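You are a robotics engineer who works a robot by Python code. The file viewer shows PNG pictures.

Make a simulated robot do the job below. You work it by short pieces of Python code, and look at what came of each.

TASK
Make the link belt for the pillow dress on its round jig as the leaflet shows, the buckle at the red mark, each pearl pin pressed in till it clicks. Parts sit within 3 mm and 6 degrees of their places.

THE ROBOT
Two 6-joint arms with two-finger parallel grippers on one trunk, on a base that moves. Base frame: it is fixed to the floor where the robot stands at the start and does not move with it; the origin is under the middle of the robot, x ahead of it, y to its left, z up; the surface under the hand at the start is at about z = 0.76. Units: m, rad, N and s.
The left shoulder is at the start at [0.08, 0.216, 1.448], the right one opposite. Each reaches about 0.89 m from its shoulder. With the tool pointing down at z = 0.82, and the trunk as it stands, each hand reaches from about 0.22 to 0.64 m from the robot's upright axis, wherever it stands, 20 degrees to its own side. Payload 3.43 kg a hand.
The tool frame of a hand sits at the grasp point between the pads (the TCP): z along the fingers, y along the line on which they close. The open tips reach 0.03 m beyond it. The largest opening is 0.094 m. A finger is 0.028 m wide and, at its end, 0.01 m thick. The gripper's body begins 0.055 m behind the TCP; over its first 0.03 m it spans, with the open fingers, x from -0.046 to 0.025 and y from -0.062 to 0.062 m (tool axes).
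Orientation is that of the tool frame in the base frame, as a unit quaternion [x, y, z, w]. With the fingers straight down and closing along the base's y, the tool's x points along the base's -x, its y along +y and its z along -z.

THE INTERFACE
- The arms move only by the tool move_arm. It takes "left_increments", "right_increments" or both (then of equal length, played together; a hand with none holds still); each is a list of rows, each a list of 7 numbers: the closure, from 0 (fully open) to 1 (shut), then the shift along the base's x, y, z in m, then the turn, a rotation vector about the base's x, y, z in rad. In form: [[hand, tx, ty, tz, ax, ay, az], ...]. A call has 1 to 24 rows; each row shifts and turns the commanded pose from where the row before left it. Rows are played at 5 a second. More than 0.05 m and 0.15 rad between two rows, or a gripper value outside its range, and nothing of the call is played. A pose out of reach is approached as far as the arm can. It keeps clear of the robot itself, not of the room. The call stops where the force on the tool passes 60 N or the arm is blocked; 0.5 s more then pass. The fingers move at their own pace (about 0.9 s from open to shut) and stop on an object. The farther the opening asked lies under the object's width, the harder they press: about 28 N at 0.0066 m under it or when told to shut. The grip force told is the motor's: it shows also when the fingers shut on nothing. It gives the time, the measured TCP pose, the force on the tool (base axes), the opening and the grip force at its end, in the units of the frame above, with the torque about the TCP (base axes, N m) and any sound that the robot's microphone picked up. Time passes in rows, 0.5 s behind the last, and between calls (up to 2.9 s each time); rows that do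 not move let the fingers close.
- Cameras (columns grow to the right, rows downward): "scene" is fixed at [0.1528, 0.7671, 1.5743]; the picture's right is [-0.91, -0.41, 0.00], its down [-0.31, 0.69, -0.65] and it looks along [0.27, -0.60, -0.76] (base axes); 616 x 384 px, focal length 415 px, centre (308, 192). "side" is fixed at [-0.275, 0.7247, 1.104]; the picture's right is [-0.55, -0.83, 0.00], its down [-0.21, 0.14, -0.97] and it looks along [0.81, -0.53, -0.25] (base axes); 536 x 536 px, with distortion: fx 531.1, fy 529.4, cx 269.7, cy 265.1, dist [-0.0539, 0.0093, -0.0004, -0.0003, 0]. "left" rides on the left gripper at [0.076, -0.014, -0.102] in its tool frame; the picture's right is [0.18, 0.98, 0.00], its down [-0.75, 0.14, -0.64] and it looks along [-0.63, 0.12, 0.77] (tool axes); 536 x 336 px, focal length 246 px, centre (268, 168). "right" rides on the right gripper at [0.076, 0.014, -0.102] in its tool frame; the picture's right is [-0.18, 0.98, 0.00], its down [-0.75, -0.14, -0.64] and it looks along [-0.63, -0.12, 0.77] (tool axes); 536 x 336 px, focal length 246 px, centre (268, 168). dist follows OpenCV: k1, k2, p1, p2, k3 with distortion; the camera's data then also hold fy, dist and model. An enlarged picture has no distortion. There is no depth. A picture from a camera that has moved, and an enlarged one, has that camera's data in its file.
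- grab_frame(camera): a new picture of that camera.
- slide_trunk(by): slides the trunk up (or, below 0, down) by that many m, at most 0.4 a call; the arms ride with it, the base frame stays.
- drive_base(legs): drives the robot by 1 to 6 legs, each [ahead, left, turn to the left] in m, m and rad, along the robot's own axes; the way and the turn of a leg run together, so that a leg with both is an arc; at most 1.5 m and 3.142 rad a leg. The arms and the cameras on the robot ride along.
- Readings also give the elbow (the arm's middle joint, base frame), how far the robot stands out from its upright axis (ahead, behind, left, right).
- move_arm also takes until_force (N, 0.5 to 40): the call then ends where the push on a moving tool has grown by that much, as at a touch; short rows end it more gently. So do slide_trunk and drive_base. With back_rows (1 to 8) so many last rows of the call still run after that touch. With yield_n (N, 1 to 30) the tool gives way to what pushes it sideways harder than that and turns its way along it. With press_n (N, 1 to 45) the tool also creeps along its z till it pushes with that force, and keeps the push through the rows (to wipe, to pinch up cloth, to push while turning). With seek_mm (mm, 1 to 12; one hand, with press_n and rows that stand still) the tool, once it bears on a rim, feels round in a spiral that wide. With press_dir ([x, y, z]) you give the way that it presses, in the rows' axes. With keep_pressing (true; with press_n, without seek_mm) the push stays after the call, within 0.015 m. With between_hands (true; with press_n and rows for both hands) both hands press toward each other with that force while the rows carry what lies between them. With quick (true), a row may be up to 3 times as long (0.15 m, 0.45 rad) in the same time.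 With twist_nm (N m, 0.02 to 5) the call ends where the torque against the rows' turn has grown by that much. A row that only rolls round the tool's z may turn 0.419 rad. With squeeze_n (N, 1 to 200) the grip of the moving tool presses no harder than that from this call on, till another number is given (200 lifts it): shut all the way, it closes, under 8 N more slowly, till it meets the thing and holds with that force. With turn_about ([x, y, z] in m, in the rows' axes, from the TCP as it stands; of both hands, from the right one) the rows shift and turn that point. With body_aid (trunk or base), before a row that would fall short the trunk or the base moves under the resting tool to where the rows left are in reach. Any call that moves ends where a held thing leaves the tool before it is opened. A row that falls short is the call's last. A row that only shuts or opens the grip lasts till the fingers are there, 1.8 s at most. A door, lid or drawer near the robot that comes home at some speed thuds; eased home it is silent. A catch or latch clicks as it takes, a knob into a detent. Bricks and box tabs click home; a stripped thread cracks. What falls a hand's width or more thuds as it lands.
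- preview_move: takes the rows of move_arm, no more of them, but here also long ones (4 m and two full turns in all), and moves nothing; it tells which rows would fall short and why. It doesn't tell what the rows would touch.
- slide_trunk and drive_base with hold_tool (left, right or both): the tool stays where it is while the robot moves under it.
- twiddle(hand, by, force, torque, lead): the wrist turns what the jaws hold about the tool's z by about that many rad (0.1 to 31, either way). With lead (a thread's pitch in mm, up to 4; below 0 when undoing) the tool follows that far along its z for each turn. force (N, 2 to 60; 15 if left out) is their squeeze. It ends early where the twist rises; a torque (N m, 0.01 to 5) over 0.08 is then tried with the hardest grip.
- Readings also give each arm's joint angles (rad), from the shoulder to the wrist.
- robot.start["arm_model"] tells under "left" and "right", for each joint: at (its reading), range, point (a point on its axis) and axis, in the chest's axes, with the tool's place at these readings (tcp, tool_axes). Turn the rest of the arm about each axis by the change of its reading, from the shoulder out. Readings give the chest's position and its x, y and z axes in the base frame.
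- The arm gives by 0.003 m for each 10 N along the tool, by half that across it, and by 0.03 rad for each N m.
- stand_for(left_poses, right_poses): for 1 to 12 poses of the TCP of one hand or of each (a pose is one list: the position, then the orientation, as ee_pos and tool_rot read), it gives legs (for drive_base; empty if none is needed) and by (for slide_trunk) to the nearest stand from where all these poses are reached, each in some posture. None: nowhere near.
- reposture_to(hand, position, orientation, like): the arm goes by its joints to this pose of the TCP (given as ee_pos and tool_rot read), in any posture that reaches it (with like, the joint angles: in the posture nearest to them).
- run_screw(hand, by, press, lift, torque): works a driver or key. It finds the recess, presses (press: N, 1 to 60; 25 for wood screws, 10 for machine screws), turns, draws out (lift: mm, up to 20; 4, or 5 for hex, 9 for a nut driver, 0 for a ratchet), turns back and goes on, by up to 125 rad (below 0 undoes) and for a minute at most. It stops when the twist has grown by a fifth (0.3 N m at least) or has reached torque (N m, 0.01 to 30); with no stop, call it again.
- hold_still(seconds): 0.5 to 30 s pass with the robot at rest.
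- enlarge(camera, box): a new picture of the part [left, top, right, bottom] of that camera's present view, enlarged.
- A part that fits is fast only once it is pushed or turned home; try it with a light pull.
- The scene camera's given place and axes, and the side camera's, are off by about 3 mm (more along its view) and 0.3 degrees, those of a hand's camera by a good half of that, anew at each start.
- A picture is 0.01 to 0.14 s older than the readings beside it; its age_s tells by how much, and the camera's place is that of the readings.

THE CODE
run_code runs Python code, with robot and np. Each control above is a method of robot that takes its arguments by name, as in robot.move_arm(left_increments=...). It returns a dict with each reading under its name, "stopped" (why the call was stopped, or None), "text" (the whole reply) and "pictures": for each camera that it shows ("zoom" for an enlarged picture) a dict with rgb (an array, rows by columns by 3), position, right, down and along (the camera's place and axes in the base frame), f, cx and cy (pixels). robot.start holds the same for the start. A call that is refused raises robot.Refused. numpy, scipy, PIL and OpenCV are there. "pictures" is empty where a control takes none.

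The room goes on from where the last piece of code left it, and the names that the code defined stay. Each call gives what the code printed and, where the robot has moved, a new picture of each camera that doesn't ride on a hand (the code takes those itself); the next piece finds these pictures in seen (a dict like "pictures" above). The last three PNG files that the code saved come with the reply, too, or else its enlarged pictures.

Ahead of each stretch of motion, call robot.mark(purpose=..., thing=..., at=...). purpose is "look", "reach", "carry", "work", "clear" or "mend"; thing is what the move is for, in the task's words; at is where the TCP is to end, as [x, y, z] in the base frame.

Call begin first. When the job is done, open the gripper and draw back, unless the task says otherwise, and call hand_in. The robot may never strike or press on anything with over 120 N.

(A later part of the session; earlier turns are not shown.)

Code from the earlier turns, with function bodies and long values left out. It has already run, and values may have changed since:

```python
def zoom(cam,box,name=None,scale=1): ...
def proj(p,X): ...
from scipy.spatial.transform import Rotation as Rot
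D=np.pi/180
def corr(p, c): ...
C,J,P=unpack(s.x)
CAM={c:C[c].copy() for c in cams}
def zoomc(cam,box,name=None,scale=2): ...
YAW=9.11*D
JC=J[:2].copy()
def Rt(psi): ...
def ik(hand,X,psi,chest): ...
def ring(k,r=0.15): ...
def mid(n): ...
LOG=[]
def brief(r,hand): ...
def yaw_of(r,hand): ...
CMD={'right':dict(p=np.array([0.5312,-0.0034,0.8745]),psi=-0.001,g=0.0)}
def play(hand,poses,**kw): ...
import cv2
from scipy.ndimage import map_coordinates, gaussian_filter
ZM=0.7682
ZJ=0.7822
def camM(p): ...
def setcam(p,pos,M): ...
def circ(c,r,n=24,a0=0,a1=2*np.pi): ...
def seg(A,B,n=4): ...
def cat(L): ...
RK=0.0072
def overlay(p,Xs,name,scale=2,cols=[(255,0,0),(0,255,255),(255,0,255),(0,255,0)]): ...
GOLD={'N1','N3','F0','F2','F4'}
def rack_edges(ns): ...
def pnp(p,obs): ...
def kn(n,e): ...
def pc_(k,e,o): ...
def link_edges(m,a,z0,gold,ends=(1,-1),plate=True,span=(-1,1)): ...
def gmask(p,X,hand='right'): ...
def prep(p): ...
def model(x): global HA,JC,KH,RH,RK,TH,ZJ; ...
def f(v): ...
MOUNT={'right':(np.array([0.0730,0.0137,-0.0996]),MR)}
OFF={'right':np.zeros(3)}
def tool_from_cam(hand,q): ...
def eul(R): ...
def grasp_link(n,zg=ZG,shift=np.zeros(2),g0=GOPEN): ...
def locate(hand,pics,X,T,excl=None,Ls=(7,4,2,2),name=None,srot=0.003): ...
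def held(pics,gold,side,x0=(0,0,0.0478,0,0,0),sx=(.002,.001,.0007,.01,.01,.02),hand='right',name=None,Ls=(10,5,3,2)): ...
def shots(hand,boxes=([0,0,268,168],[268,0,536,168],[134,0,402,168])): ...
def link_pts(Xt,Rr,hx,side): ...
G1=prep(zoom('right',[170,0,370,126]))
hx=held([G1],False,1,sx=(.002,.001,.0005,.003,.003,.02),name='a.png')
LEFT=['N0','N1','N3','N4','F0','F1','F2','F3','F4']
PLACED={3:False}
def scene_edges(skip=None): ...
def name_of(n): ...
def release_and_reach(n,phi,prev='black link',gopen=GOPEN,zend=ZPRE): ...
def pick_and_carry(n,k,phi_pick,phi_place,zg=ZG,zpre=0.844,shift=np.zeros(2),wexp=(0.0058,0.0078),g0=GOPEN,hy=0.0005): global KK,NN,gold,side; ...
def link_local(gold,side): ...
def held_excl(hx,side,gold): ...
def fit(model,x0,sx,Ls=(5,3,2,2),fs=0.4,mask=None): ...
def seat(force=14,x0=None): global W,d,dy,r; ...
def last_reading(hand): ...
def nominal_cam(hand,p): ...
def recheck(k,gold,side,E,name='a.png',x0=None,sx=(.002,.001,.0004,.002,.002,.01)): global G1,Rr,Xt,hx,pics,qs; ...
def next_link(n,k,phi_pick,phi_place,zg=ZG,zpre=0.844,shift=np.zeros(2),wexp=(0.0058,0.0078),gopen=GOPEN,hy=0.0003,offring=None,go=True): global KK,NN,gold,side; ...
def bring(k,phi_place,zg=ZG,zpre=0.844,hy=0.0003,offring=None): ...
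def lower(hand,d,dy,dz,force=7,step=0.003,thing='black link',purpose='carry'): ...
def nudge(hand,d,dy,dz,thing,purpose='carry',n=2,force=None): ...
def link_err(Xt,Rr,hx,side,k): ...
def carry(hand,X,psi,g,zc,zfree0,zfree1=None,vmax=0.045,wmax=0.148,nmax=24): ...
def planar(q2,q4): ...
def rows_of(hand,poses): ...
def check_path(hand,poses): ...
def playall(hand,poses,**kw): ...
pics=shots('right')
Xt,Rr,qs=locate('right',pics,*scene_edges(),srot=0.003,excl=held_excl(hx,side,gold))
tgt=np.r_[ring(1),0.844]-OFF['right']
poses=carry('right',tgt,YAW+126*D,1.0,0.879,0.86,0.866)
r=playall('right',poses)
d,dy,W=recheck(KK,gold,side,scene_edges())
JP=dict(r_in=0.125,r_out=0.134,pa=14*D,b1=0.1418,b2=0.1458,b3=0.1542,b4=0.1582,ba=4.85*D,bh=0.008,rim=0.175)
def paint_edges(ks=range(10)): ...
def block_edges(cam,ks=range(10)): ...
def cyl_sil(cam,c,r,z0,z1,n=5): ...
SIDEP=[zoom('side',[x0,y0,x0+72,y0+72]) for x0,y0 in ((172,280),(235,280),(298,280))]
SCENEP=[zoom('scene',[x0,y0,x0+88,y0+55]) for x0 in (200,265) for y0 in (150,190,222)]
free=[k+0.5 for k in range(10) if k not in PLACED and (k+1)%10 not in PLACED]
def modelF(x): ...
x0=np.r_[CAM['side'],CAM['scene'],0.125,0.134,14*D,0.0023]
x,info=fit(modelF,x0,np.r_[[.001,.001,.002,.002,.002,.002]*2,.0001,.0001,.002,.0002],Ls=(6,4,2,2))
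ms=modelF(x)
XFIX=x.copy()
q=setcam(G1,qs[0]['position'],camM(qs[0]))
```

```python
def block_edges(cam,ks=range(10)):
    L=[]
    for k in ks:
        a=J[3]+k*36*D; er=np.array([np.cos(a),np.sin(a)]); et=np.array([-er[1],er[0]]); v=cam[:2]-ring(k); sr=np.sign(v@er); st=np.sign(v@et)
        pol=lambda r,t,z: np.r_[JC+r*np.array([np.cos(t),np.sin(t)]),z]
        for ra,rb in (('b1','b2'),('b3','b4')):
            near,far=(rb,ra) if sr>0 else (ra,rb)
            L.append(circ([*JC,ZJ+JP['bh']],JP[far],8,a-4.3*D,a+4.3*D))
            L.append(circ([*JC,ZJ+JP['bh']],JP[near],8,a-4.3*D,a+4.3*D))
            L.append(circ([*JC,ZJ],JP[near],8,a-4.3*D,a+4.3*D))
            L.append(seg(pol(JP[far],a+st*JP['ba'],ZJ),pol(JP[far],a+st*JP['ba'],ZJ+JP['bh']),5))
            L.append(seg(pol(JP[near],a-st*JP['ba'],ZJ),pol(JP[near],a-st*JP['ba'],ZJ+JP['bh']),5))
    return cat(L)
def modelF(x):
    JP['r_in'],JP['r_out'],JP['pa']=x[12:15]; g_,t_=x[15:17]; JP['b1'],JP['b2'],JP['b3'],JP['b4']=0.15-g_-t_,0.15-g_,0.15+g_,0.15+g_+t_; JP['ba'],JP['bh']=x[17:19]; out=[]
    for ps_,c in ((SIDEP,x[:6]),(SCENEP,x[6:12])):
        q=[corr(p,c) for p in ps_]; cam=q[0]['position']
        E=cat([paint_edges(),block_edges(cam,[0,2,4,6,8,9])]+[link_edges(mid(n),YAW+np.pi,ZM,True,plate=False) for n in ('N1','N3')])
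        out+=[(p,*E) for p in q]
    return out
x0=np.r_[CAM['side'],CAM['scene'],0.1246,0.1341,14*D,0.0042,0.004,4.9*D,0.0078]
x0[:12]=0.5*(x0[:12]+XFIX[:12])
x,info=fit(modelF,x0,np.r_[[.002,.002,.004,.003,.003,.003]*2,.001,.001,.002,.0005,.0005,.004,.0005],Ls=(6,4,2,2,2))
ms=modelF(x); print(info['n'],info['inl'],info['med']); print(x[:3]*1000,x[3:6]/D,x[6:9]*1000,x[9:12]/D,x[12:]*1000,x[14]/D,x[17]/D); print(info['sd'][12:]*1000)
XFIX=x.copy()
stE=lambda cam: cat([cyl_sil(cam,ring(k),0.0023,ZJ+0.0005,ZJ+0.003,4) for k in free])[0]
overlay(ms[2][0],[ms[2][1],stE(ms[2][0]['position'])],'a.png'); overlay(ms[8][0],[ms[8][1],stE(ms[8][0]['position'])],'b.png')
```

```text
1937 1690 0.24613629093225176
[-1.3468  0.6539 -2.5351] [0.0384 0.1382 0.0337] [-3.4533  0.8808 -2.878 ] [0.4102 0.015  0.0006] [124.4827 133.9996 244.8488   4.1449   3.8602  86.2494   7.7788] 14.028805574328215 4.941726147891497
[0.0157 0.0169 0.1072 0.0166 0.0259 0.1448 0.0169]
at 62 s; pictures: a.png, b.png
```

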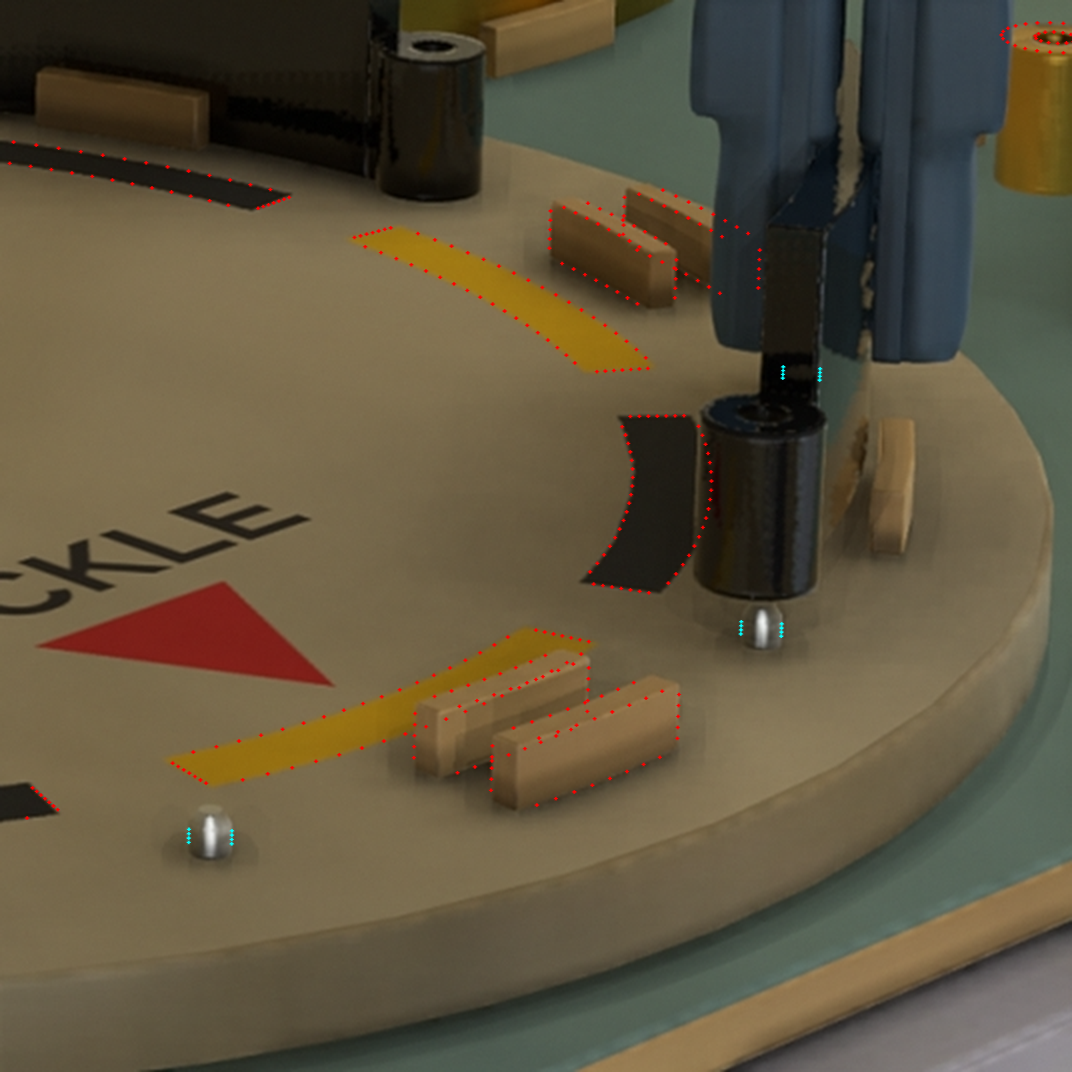

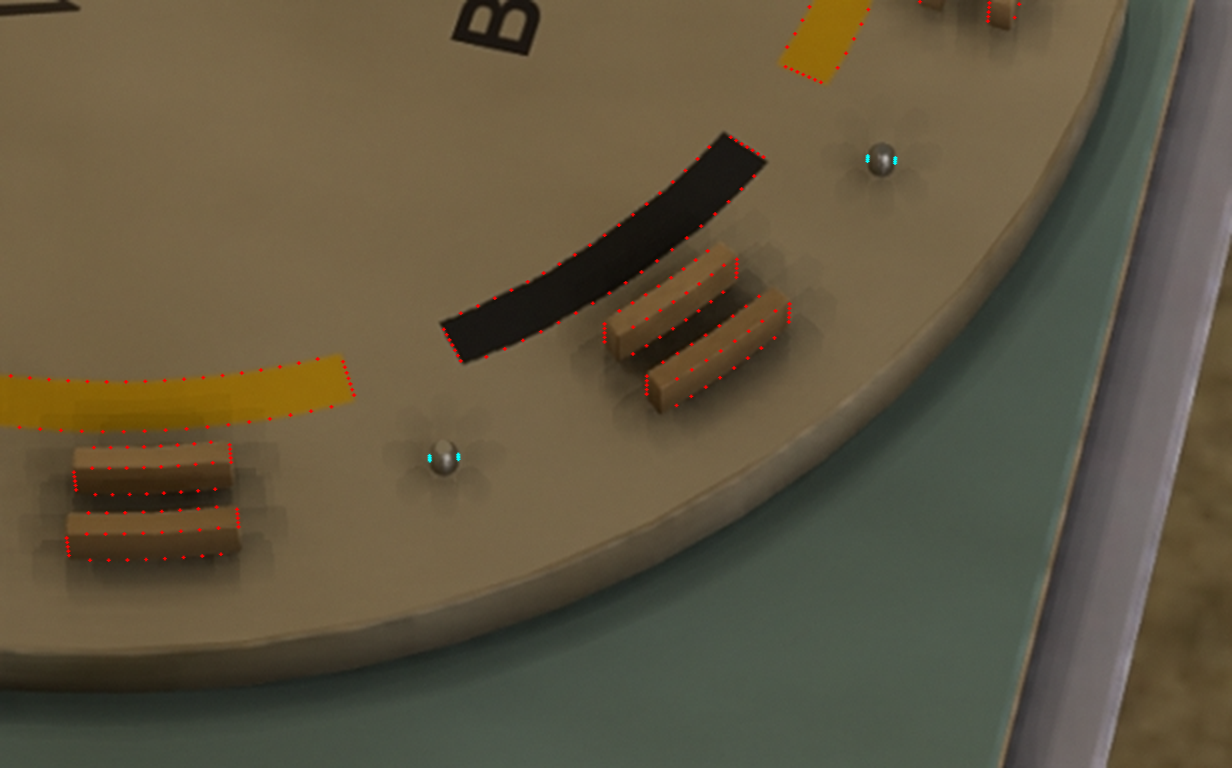

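```python
CAM['side']=XFIX[:6].copy(); CAM['scene']=XFIX[6:12].copy(); RB=0.0
def jig_edges(ks=range(10)): return paint_edges(ks)
def scene_edges(skip=None):
    c=CMD['right']; cam=c['p']+Rt(c['psi'])@MOUNT['right'][0]
    L=[paint_edges(),block_edges(cam,[k for k in range(10) if k not in PLACED])]+[link_edges(mid(n),YAW+np.pi,ZM,n in GOLD) for n in LEFT if n!=skip]
    L+=[link_edges(ring(k),J[3]+k*36*D,ZJ,g_) for k,g_ in PLACED.items()]
    return cat(L)
def recheck(k,gold,side,E,name='a.png',x0=None,sx=(.002,.001,.0004,.002,.002,.01)):
    global pics,G1,Xt,Rr,qs,hx
    pics=shots('right'); G1=prep(zoom('right',[170,0,370,126])); pics.append(G1)
    hx=held([G1],gold,side,x0=(0,-0.0002-0.0003*side,0.0478,0,0,0) if x0 is None else x0,sx=sx,name=None)
    Xt,Rr,qs=locate('right',pics,*E,srot=0.003,excl=held_excl(hx,side,gold))
    if name:
        X,T=link_local(gold,side); piv=np.array([0,0,-0.03]); X=((X-piv)@Rot.from_rotvec(hx[3:]).as_matrix().T+piv+hx[:3])@Rr.T+Xt
        overlay(qs[-1],[E[0],X],name)
    return link_err(Xt,Rr,hx,side,k)
def around(cam,X,w):
    p0=corr(robot.start['pictures'][cam],CAM[cam]); u,v=proj(p0,X)
    if cam=='side':
        x_,y_=(u-269.7)/531.1,(v-265.1)/531.1; rr=x_*x_+y_*y_; f_=1-0.0539*rr+0.0093*rr*rr; u,v=269.7+531.1*x_*f_,265.1+529.4*y_*f_; h_=w
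    else: h_=w*384/616
    q=zoomc(cam,[float(u-w/2),float(v-h_/2),float(u+w/2),float(v+h_/2)]); return prep_fixed(q)
def prep_fixed(p):
    im=gaussian_filter(p['rgb'].astype(float),(1,1,0)); p['_sm0.8']=gaussian_filter(p['rgb'].astype(float),(0.8,0.8,0))
    m=((im[...,2]>im[...,0]*1.25+4)&(im[...,2]>im[...,1]*1.08+2)).astype(np.uint8)
    m=cv2.morphologyEx(m,cv2.MORPH_OPEN,np.ones((5,5))); p['_gm']=cv2.dilate(m,np.ones((7,7))); return p
def link_outline(cam,m,a,z0,gold):
    c=np.array(m)-0.15*np.array([np.cos(a),np.sin(a)]); L=[link_edges(m,a,z0,gold)]
    za,zb=(z0+0.0212,z0+0.039) if gold else (z0+0.001,z0+0.019)
    for e in (1,-1):
        k=c+0.15*np.array([np.cos(a+e*18*D),np.sin(a+e*18*D)]); L.append(cyl_sil(cam,k,RK,za,zb,8))
        t=np.arctan2(*(cam[:2]-k)[::-1]); L.append(circ([*k,z0+(0.0202 if gold else 0)],RK,10,t-70*D,t+70*D))
    return cat(L)
def fixed_check(k,gold,W,names=('b.png','c.png'),cams_=('side','scene')):
    a=J[3]+k*36*D; er=np.array([np.cos(a),np.sin(a)]); et=np.array([-er[1],er[0]])
    V=[around(c,np.r_[ring(k),W[2,2]+0.012],72 if c=='side' else 80) for c in cams_]
    e=W[2,:2]-ring(k); v=W[0,:2]-W[1,:2]; y0=np.arctan((-v@er)/(v@et))
    md=lambda x:[(p,*link_outline(p['position'],ring(k)+x[0]*er+x[1]*et,a+x[3],x[2],gold)) for p in V]
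    x,info=fit(md,[e@er,e@et,W[2,2],y0],[.001,.001,.001,.005],Ls=(6,4,2,2),mask=gmask)
    print('fixed cams: radial %.2f tang %.2f z %.4f yaw %.2f'%(x[0]*1000,x[1]*1000,x[2],x[3]/D),info['n'],info['inl'],round(info['med'],2),np.round(info['sd']*1000,2))
    for (p,X,T),nm in zip(md(x),names):
        if nm: overlay(p,[X],nm)
    return x,-(x[0]*er+x[1]*et)
d,dy,W=recheck(KK,gold,side,scene_edges())
xf,df=fixed_check(KK,gold,W)
```

```text
held: mm [-0.59  0.   47.61] deg [ 0.07 -0.01  0.11] n 76 inl 72 med 0.26 sd [0.05 0.09 0.27] [0.11 0.11 0.12]
locate: tcp [0.385  0.1074 0.8368] off mm [-1.22 -0.26  1.08] dyaw 0.36 tilt -0.39 0.07 n 253 inl 217 med 0.21 sd [0.22 0.25 0.2 ]
err mm (radial,tang) near [-1.19 -0.21] far [-0.93 -0.2 ] mid [-1.06 -0.18] ; turn needed -0.16 deg; bottom z [0.7894 0.789  0.7892]
fixed cams: radial -0.84 tang 0.19 z 0.7898 yaw -0.26 132 71 0.61 [0.04 0.1  0.06 0.8 ]
at 62 s; pictures: a.png, b.png, c.png
```

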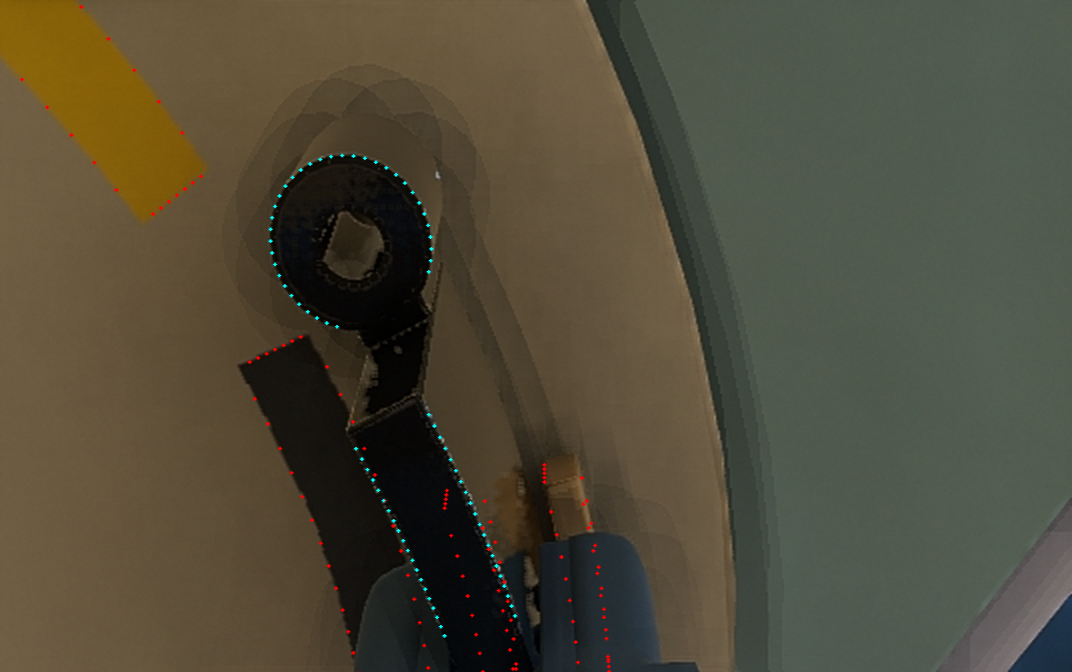

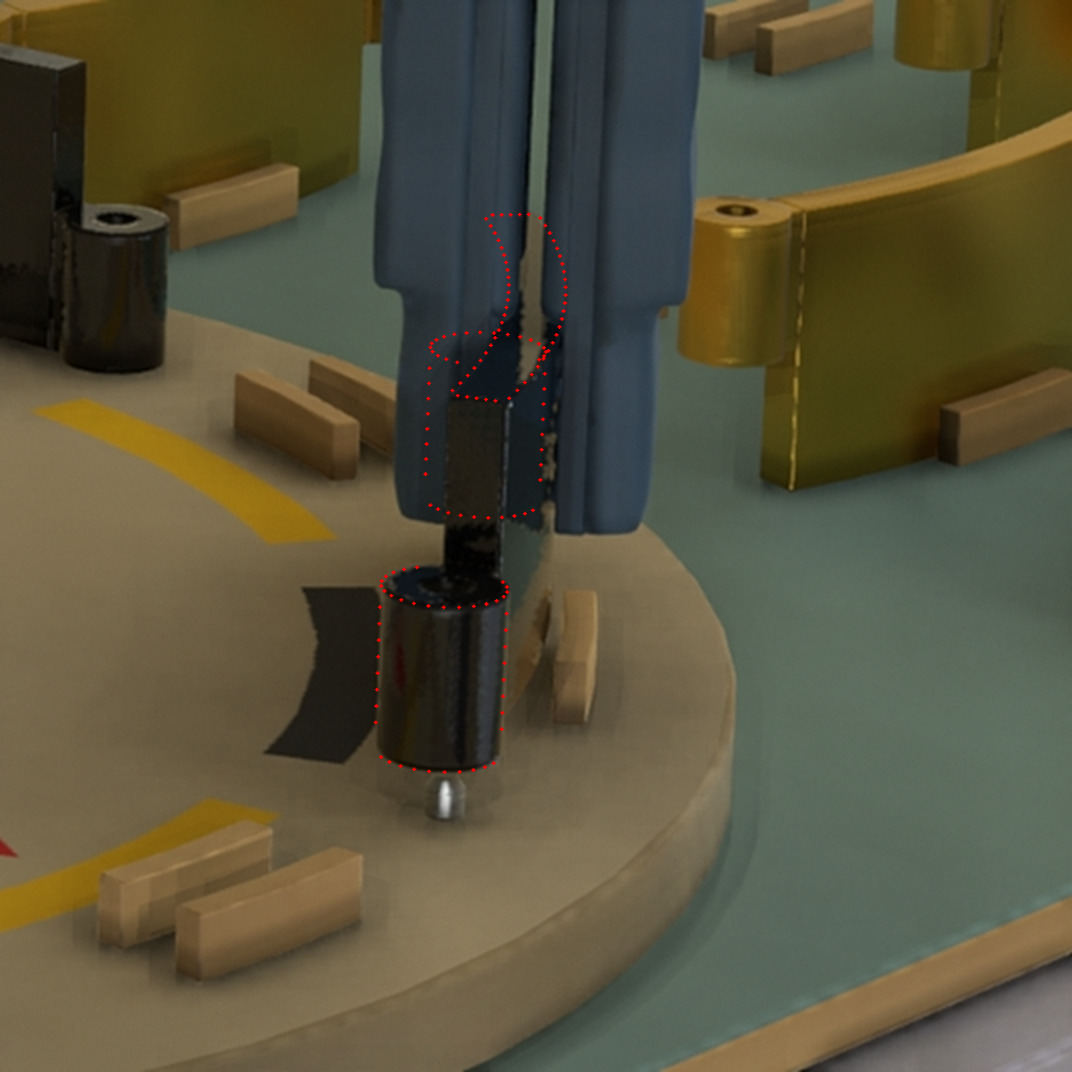

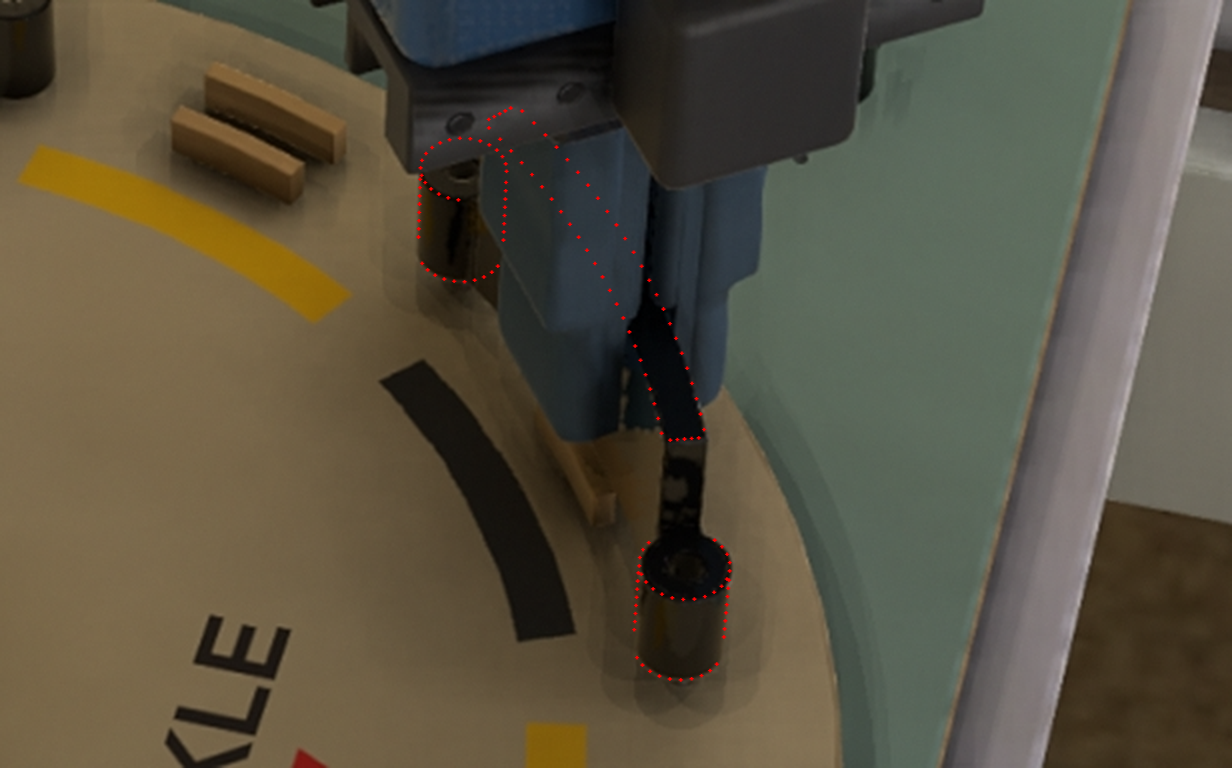

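```python
def seat(force=10,x0=None,lead=0,check=True,step=0.0028):
    global d,dy,W,r
    OFF['right']=Xt-CMD['right']['p']; c=CMD['right']; p0=c['p'].copy(); dz=W[2,2]-ZJ+0.0008
    n=int(np.ceil(dz/step))+1; w=np.array([0]*lead+[0.35]+[1]*(n-2)+[0.5]); zs=np.cumsum(w)/w.sum()
    robot.mark(purpose='carry',thing=name_of(NN),at=list(map(float,p0+np.r_[d,-dz])))
    r=play('right',[(p0+np.r_[d,-dz*a],c['psi']+dy,c['g']) for a in zs],until_force=force)
    if r['stopped']: c['p'][2]=r['right_ee_pos'][2]-0.0003
    print(r['right_joint angles'])
    d,dy,W=recheck(KK,gold,side,scene_edges(),x0=x0)
d=0.5*(d+df); dy=0; W[:,2]=0.7898
seat(lead=1)
xf,df=fixed_check(KK,gold,W)
```

```text
t=63.4 pos [0.3859, 0.1068, 0.8285] yaw 135.44 tilt -0.30 0.13 F [0.3, 0.2, 1.3] T [0.05, 0.04, -0.01] w 0.0068 gf 27.8 chest [-0.003, 0.1858, 1.3612] stop=None {"right joints allow a turn about the tool's z of": [4.887, -1.047]}
   read-cmd mm [ 0.3529 -0.1598  1.2516]
[-0.257, -0.15, 0.0, 1.95, 0.0, -1.794, -1.951]
held: mm [-0.55  0.06 47.36] deg [0.01 0.02 0.06] n 76 inl 75 med 0.21 sd [0.05 0.08 0.23] [0.1  0.11 0.11]
locate: tcp [0.3845 0.1064 0.8297] off mm [-1.05 -0.55  2.44] dyaw 0.41 tilt -0.20 0.03 n 239 inl 213 med 0.21 sd [0.21 0.26 0.24]
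err mm (radial,tang) near [-0.    0.07] far [0.41 0.08] mid [0.2 0.1] ; turn needed -0.25 deg; bottom z [0.7825 0.7822 0.7823]
fixed cams: radial 0.12 tang 0.01 z 0.7822 yaw -0.15 150 85 0.65 [0.04 0.08 0.05 0.8 ]
at 63 s; pictures: scene, side, a.png, b.png, c.png
```

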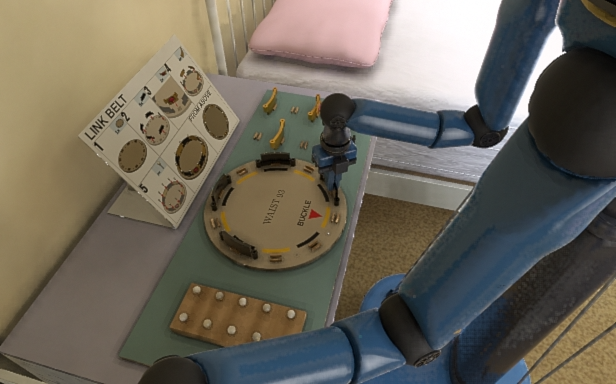

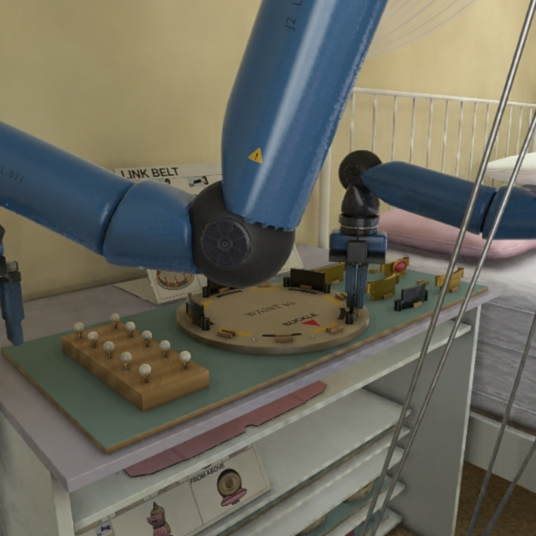

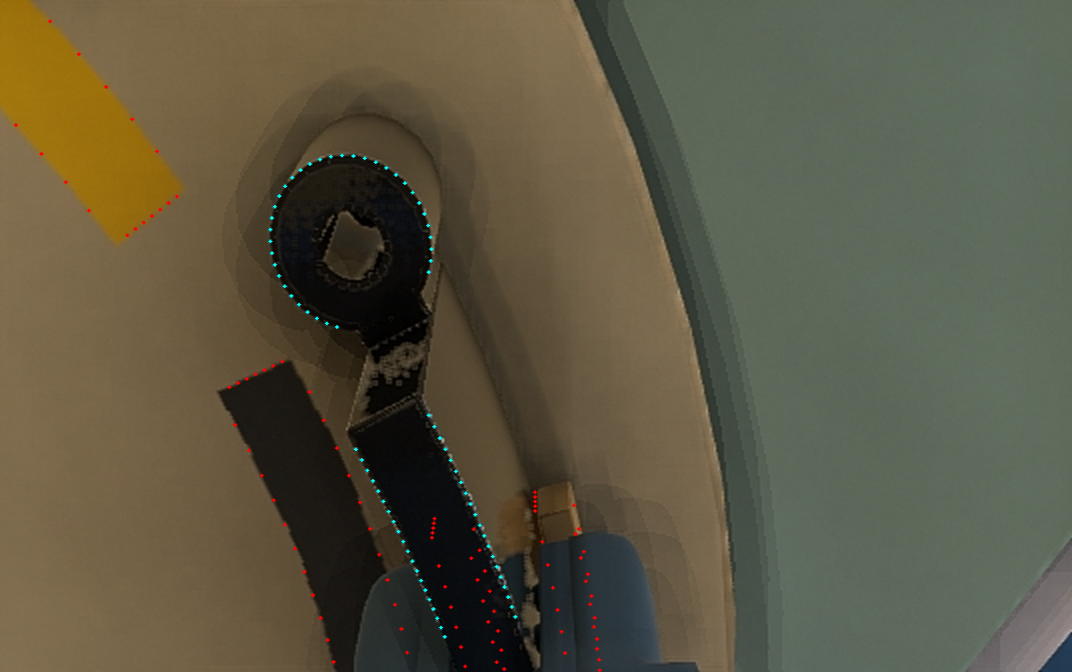

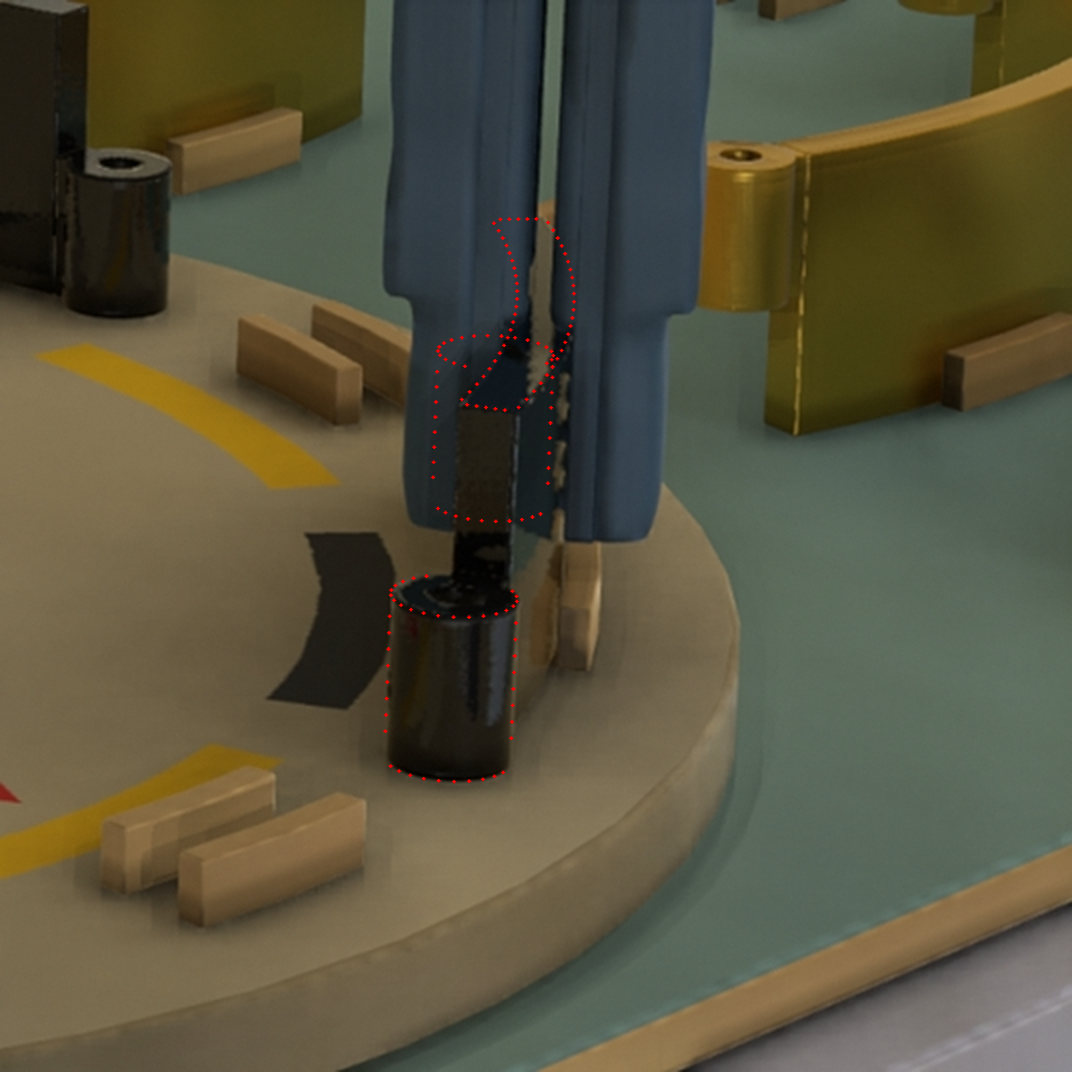

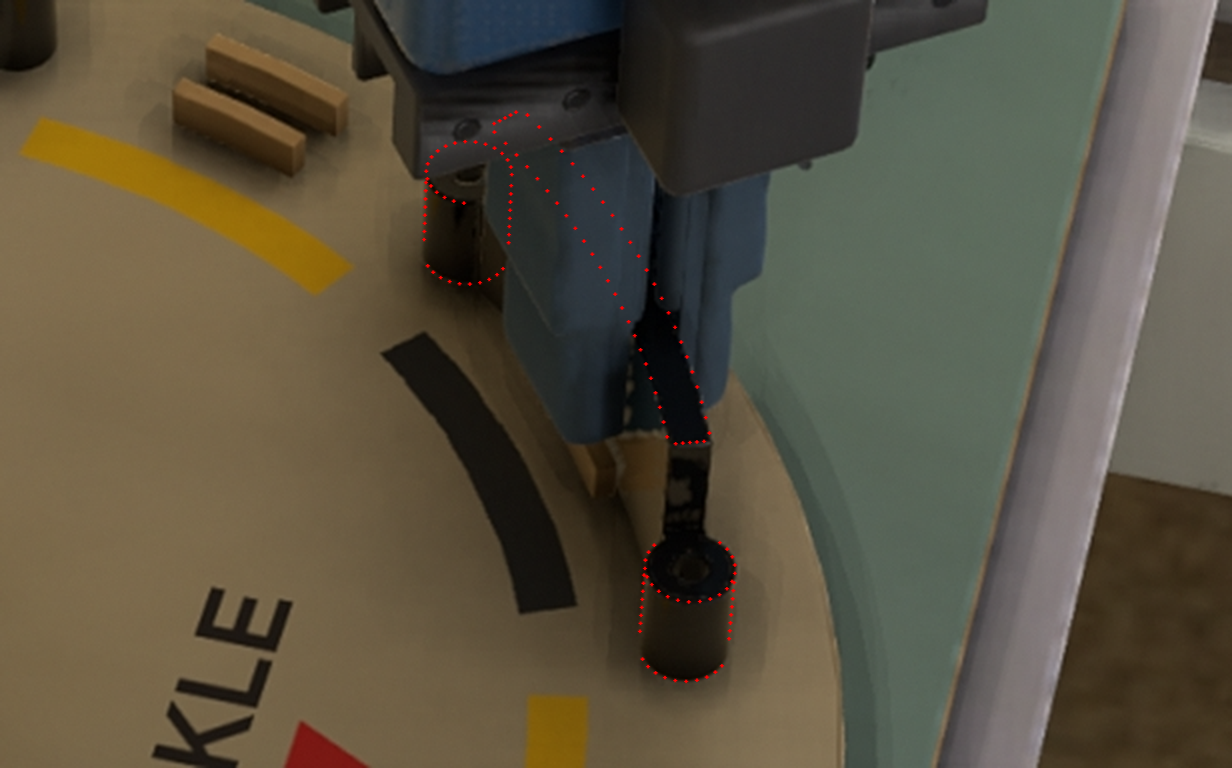

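```python
OFFRACK=np.array([-0.0012,-0.0005,0.0014])
r=next_link('N0',9,90,54,offring=[-0.0014,-0.0002,0.0012],zpre=0.843)
d,dy,W=recheck(KK,gold,side,scene_edges())
xf,df=fixed_check(KK,gold,W)
```

```text
t=64.2 pos [0.3861, 0.1065, 0.8285] yaw 135.44 tilt -0.30 0.13 F [0.7, 0.5, -0.5] T [0.03, 0.0, -0.02] w 0.0299 gf 0.0 chest [-0.0029, 0.1858, 1.3611] stop=None {'left_mean force': [0.23, -0.23, -0.34], 'right_mean force': [0.27, -0.05, 1.16], "right joints allow a turn about the tool's z of": [4.887, -1.047]}
   read-cmd mm [ 0.5529 -0.4598  1.2516]
t=67.3 pos [0.3873, -0.0509, 0.8155] yaw 99.24 tilt -0.50 -0.12 F [0.7, 0.4, 0.6] T [0.01, 0.0, 0.01] w 0.0070 gf 28.0 chest [-0.0026, 0.1858, 1.3611] stop=None {"right joints allow a turn about the tool's z of": [4.887, -1.047]}
   read-cmd mm [0.0682 0.4978 0.9   ]
t=70.8 pos [0.3571, 0.2805, 0.8414] yaw 63.44 tilt -0.05 -0.51 F [-0.1, 0.2, -1.2] T [-0.03, 0.0, -0.01] w 0.0068 gf 28.3 chest [-0.0028, 0.1859, 1.3611] stop=None {"right joints allow a turn about the tool's z of": [3.142, -2.618]}
   read-cmd mm [-1.0374 -0.687  -0.4   ]
[-0.717, 0.089, 0.0, 1.735, -0.005, -1.827, -0.234] [[0.988, 0.1547, -0.0002], [-0.1547, 0.988, -0.0001], [0.0002, 0.0001, 1.0]]
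held: mm [ 0.01 -0.35 47.96] deg [-0.16  0.02  0.49] n 75 inl 61 med 0.24 sd [0.05 0.09 0.24] [0.1  0.11 0.13]
locate: tcp [0.3561 0.281  0.8427] off mm [-2.07 -0.18  0.86] dyaw 0.32 tilt 0.04 -0.57 n 244 inl 212 med 0.19 sd [0.24 0.27 0.21]
err mm (radial,tang) near [-0.04  0.76] far [-0.26  0.77] mid [-0.15  0.74] ; turn needed 0.14 deg; bottom z [0.7952 0.7943 0.7947]
fixed cams: radial -0.04 tang 0.64 z 0.7946 yaw 0.66 197 94 0.76 [0.05 0.03 0.03 0.73]
at 71 s; pictures: scene, side, a.png, b.png, c.png
```

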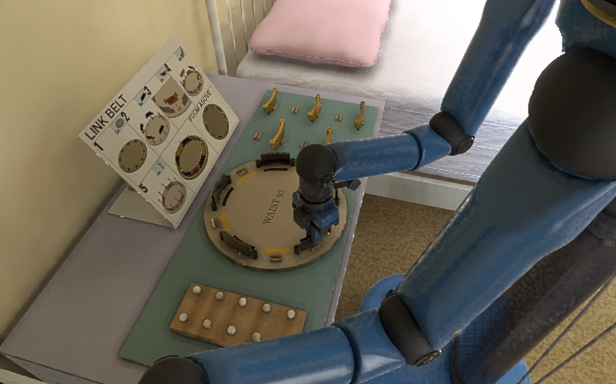

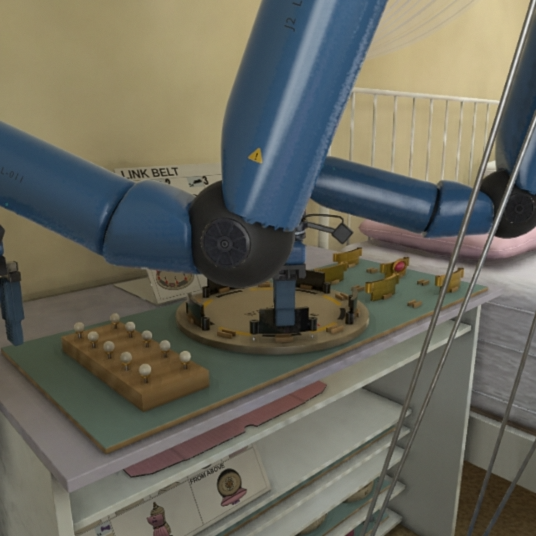

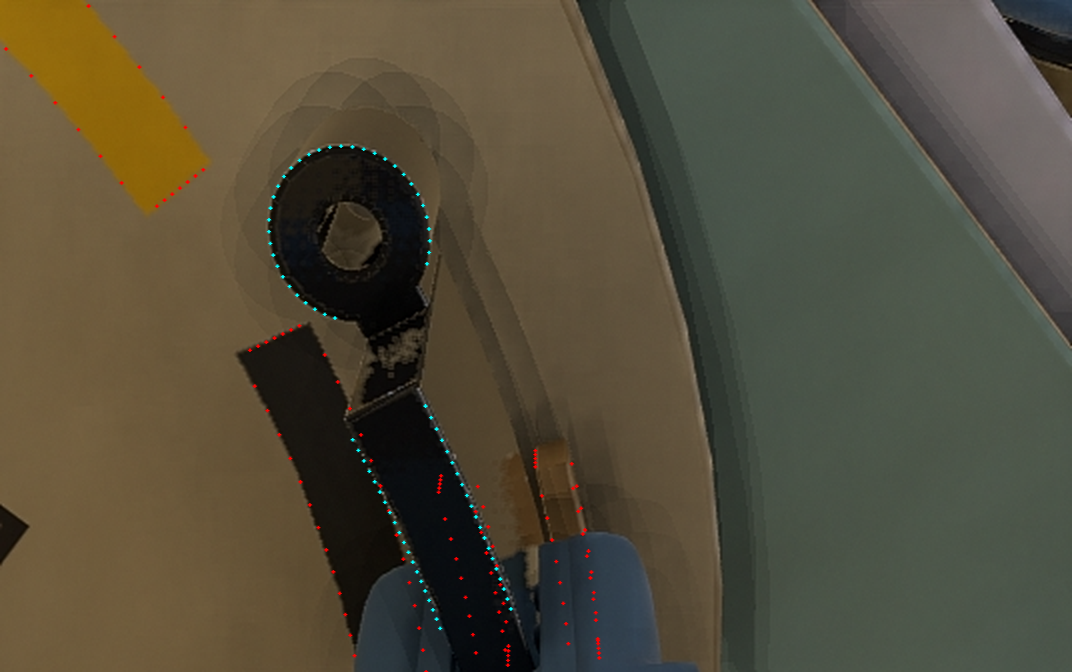

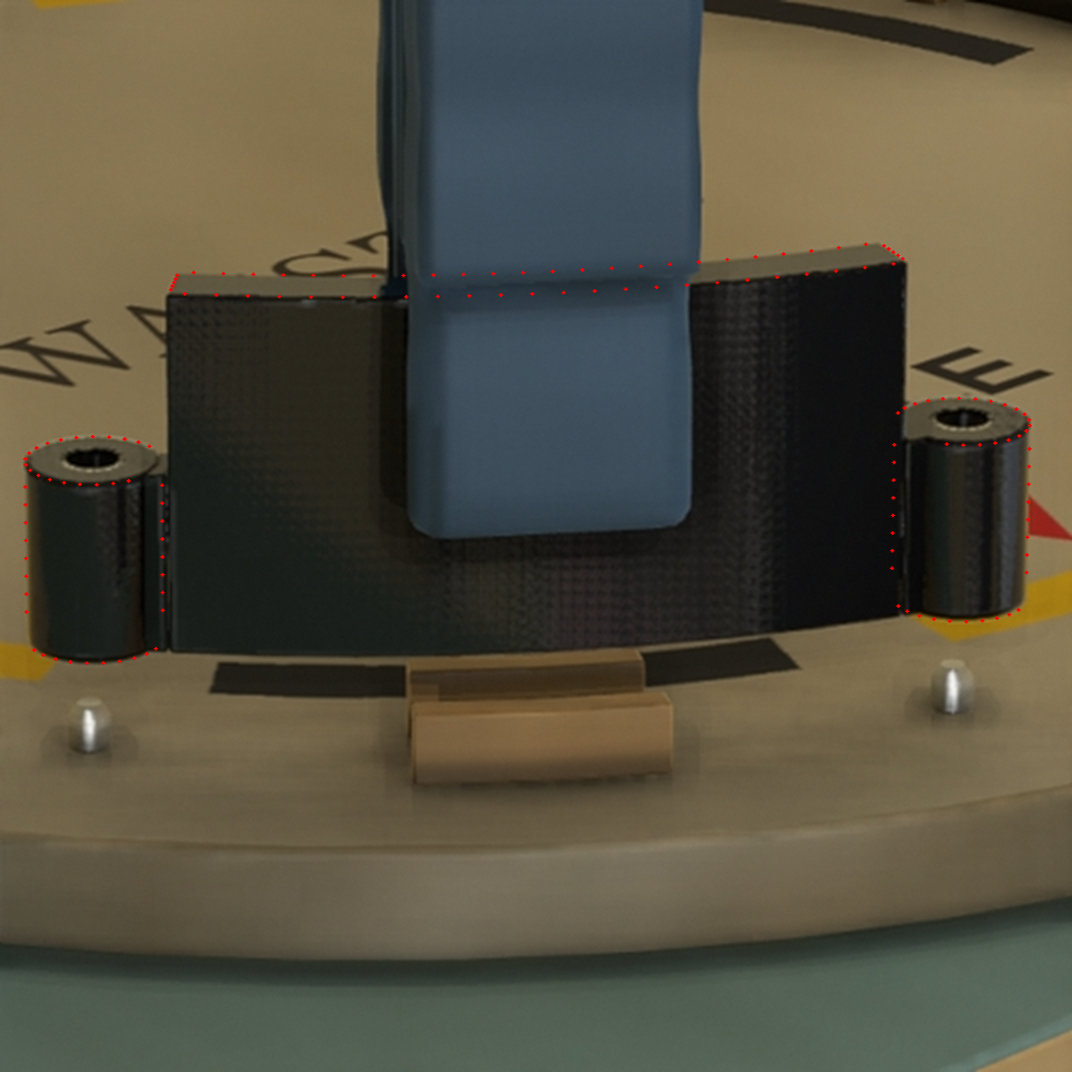

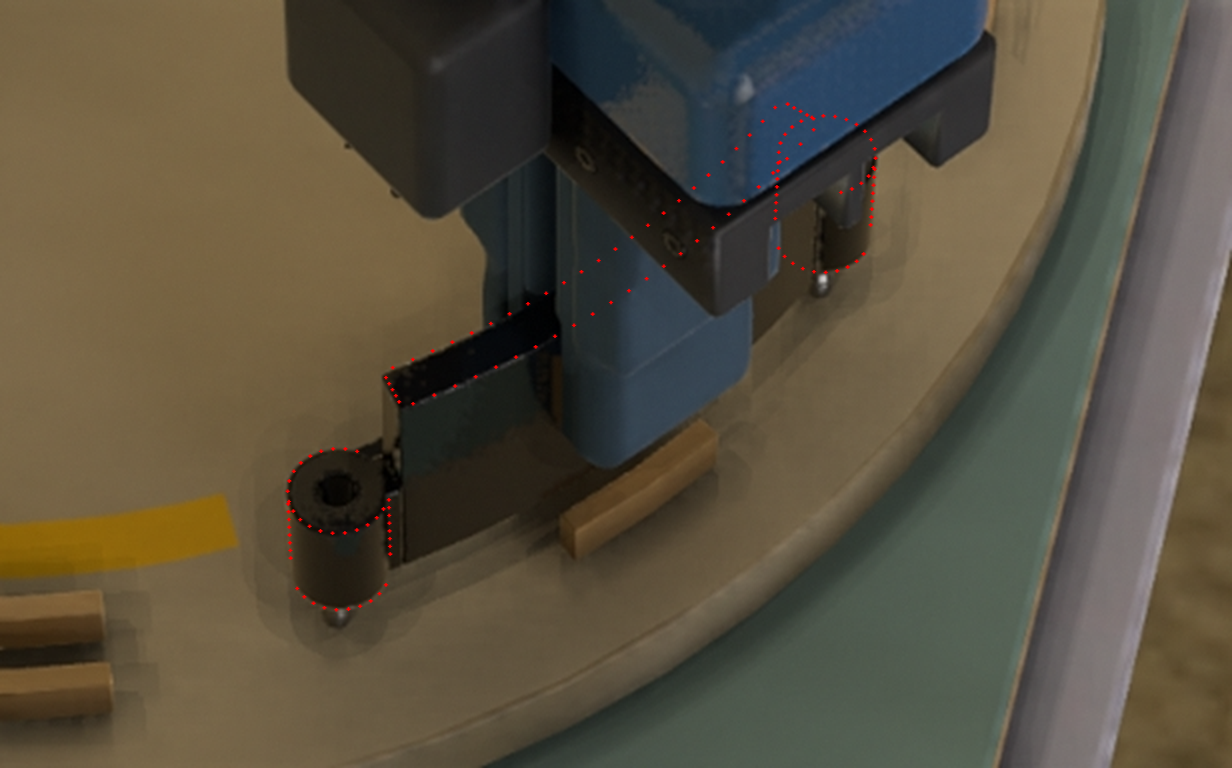

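```python
def rt(k):
    a=J[3]+k*36*D; er=np.array([np.cos(a),np.sin(a)]); return er,np.array([-er[1],er[0]])
er,et=rt(KK); d=-0.0005*et; dy=-0.25*D
seat()
xf,df=fixed_check(KK,gold,W)
```

```text
t=72.4 pos [0.3587, 0.2808, 0.8378] yaw 62.83 tilt -0.08 -0.35 F [-0.2, 0.7, 1.5] T [0.01, 0.01, 0.01] w 0.0068 gf 28.2 chest [-0.0026, 0.1859, 1.361] stop=stopped in row 6 (right hand): the force on the tool changed by as much as was asked; the commanded pose now lies on the row's line, as far along as the tool got {"right joints allow a turn about the tool's z of": [3.142, -2.793], 'stopped in row 6 (right hand)': "the force on the tool changed by as much as was asked; the commanded pose now lies on the row's line, as far along as the tool got"}
   read-cmd mm [ 0.3362 -0.8328  9.3589]
    stopped in row 6 (right hand): the force on the tool changed by as much as was asked; the commanded pose now lies on the row's line, as far along as the tool got
[-0.719, 0.091, 0.0, 1.719, -0.005, -1.812, -0.223]
held: mm [-0.01 -0.41 48.  ] deg [-0.15  0.02  0.57] n 76 inl 56 med 0.25 sd [0.05 0.09 0.25] [0.11 0.11 0.13]
locate: tcp [0.3568 0.2827 0.8384] off mm [-1.59  1.07  0.87] dyaw 0.07 tilt 0.02 -0.38 n 230 inl 205 med 0.19 sd [0.22 0.26 0.2 ]
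err mm (radial,tang) near [ 0.57 -1.16] far [-0.59 -1.15] mid [-0.01 -1.25] ; turn needed 0.72 deg; bottom z [0.7907 0.7901 0.7904]
fixed cams: radial 0.09 tang -1.28 z 0.7899 yaw 0.17 194 101 0.68 [0.06 0.03 0.03 0.88]
at 72 s; pictures: scene, side, a.png, b.png, c.png
```

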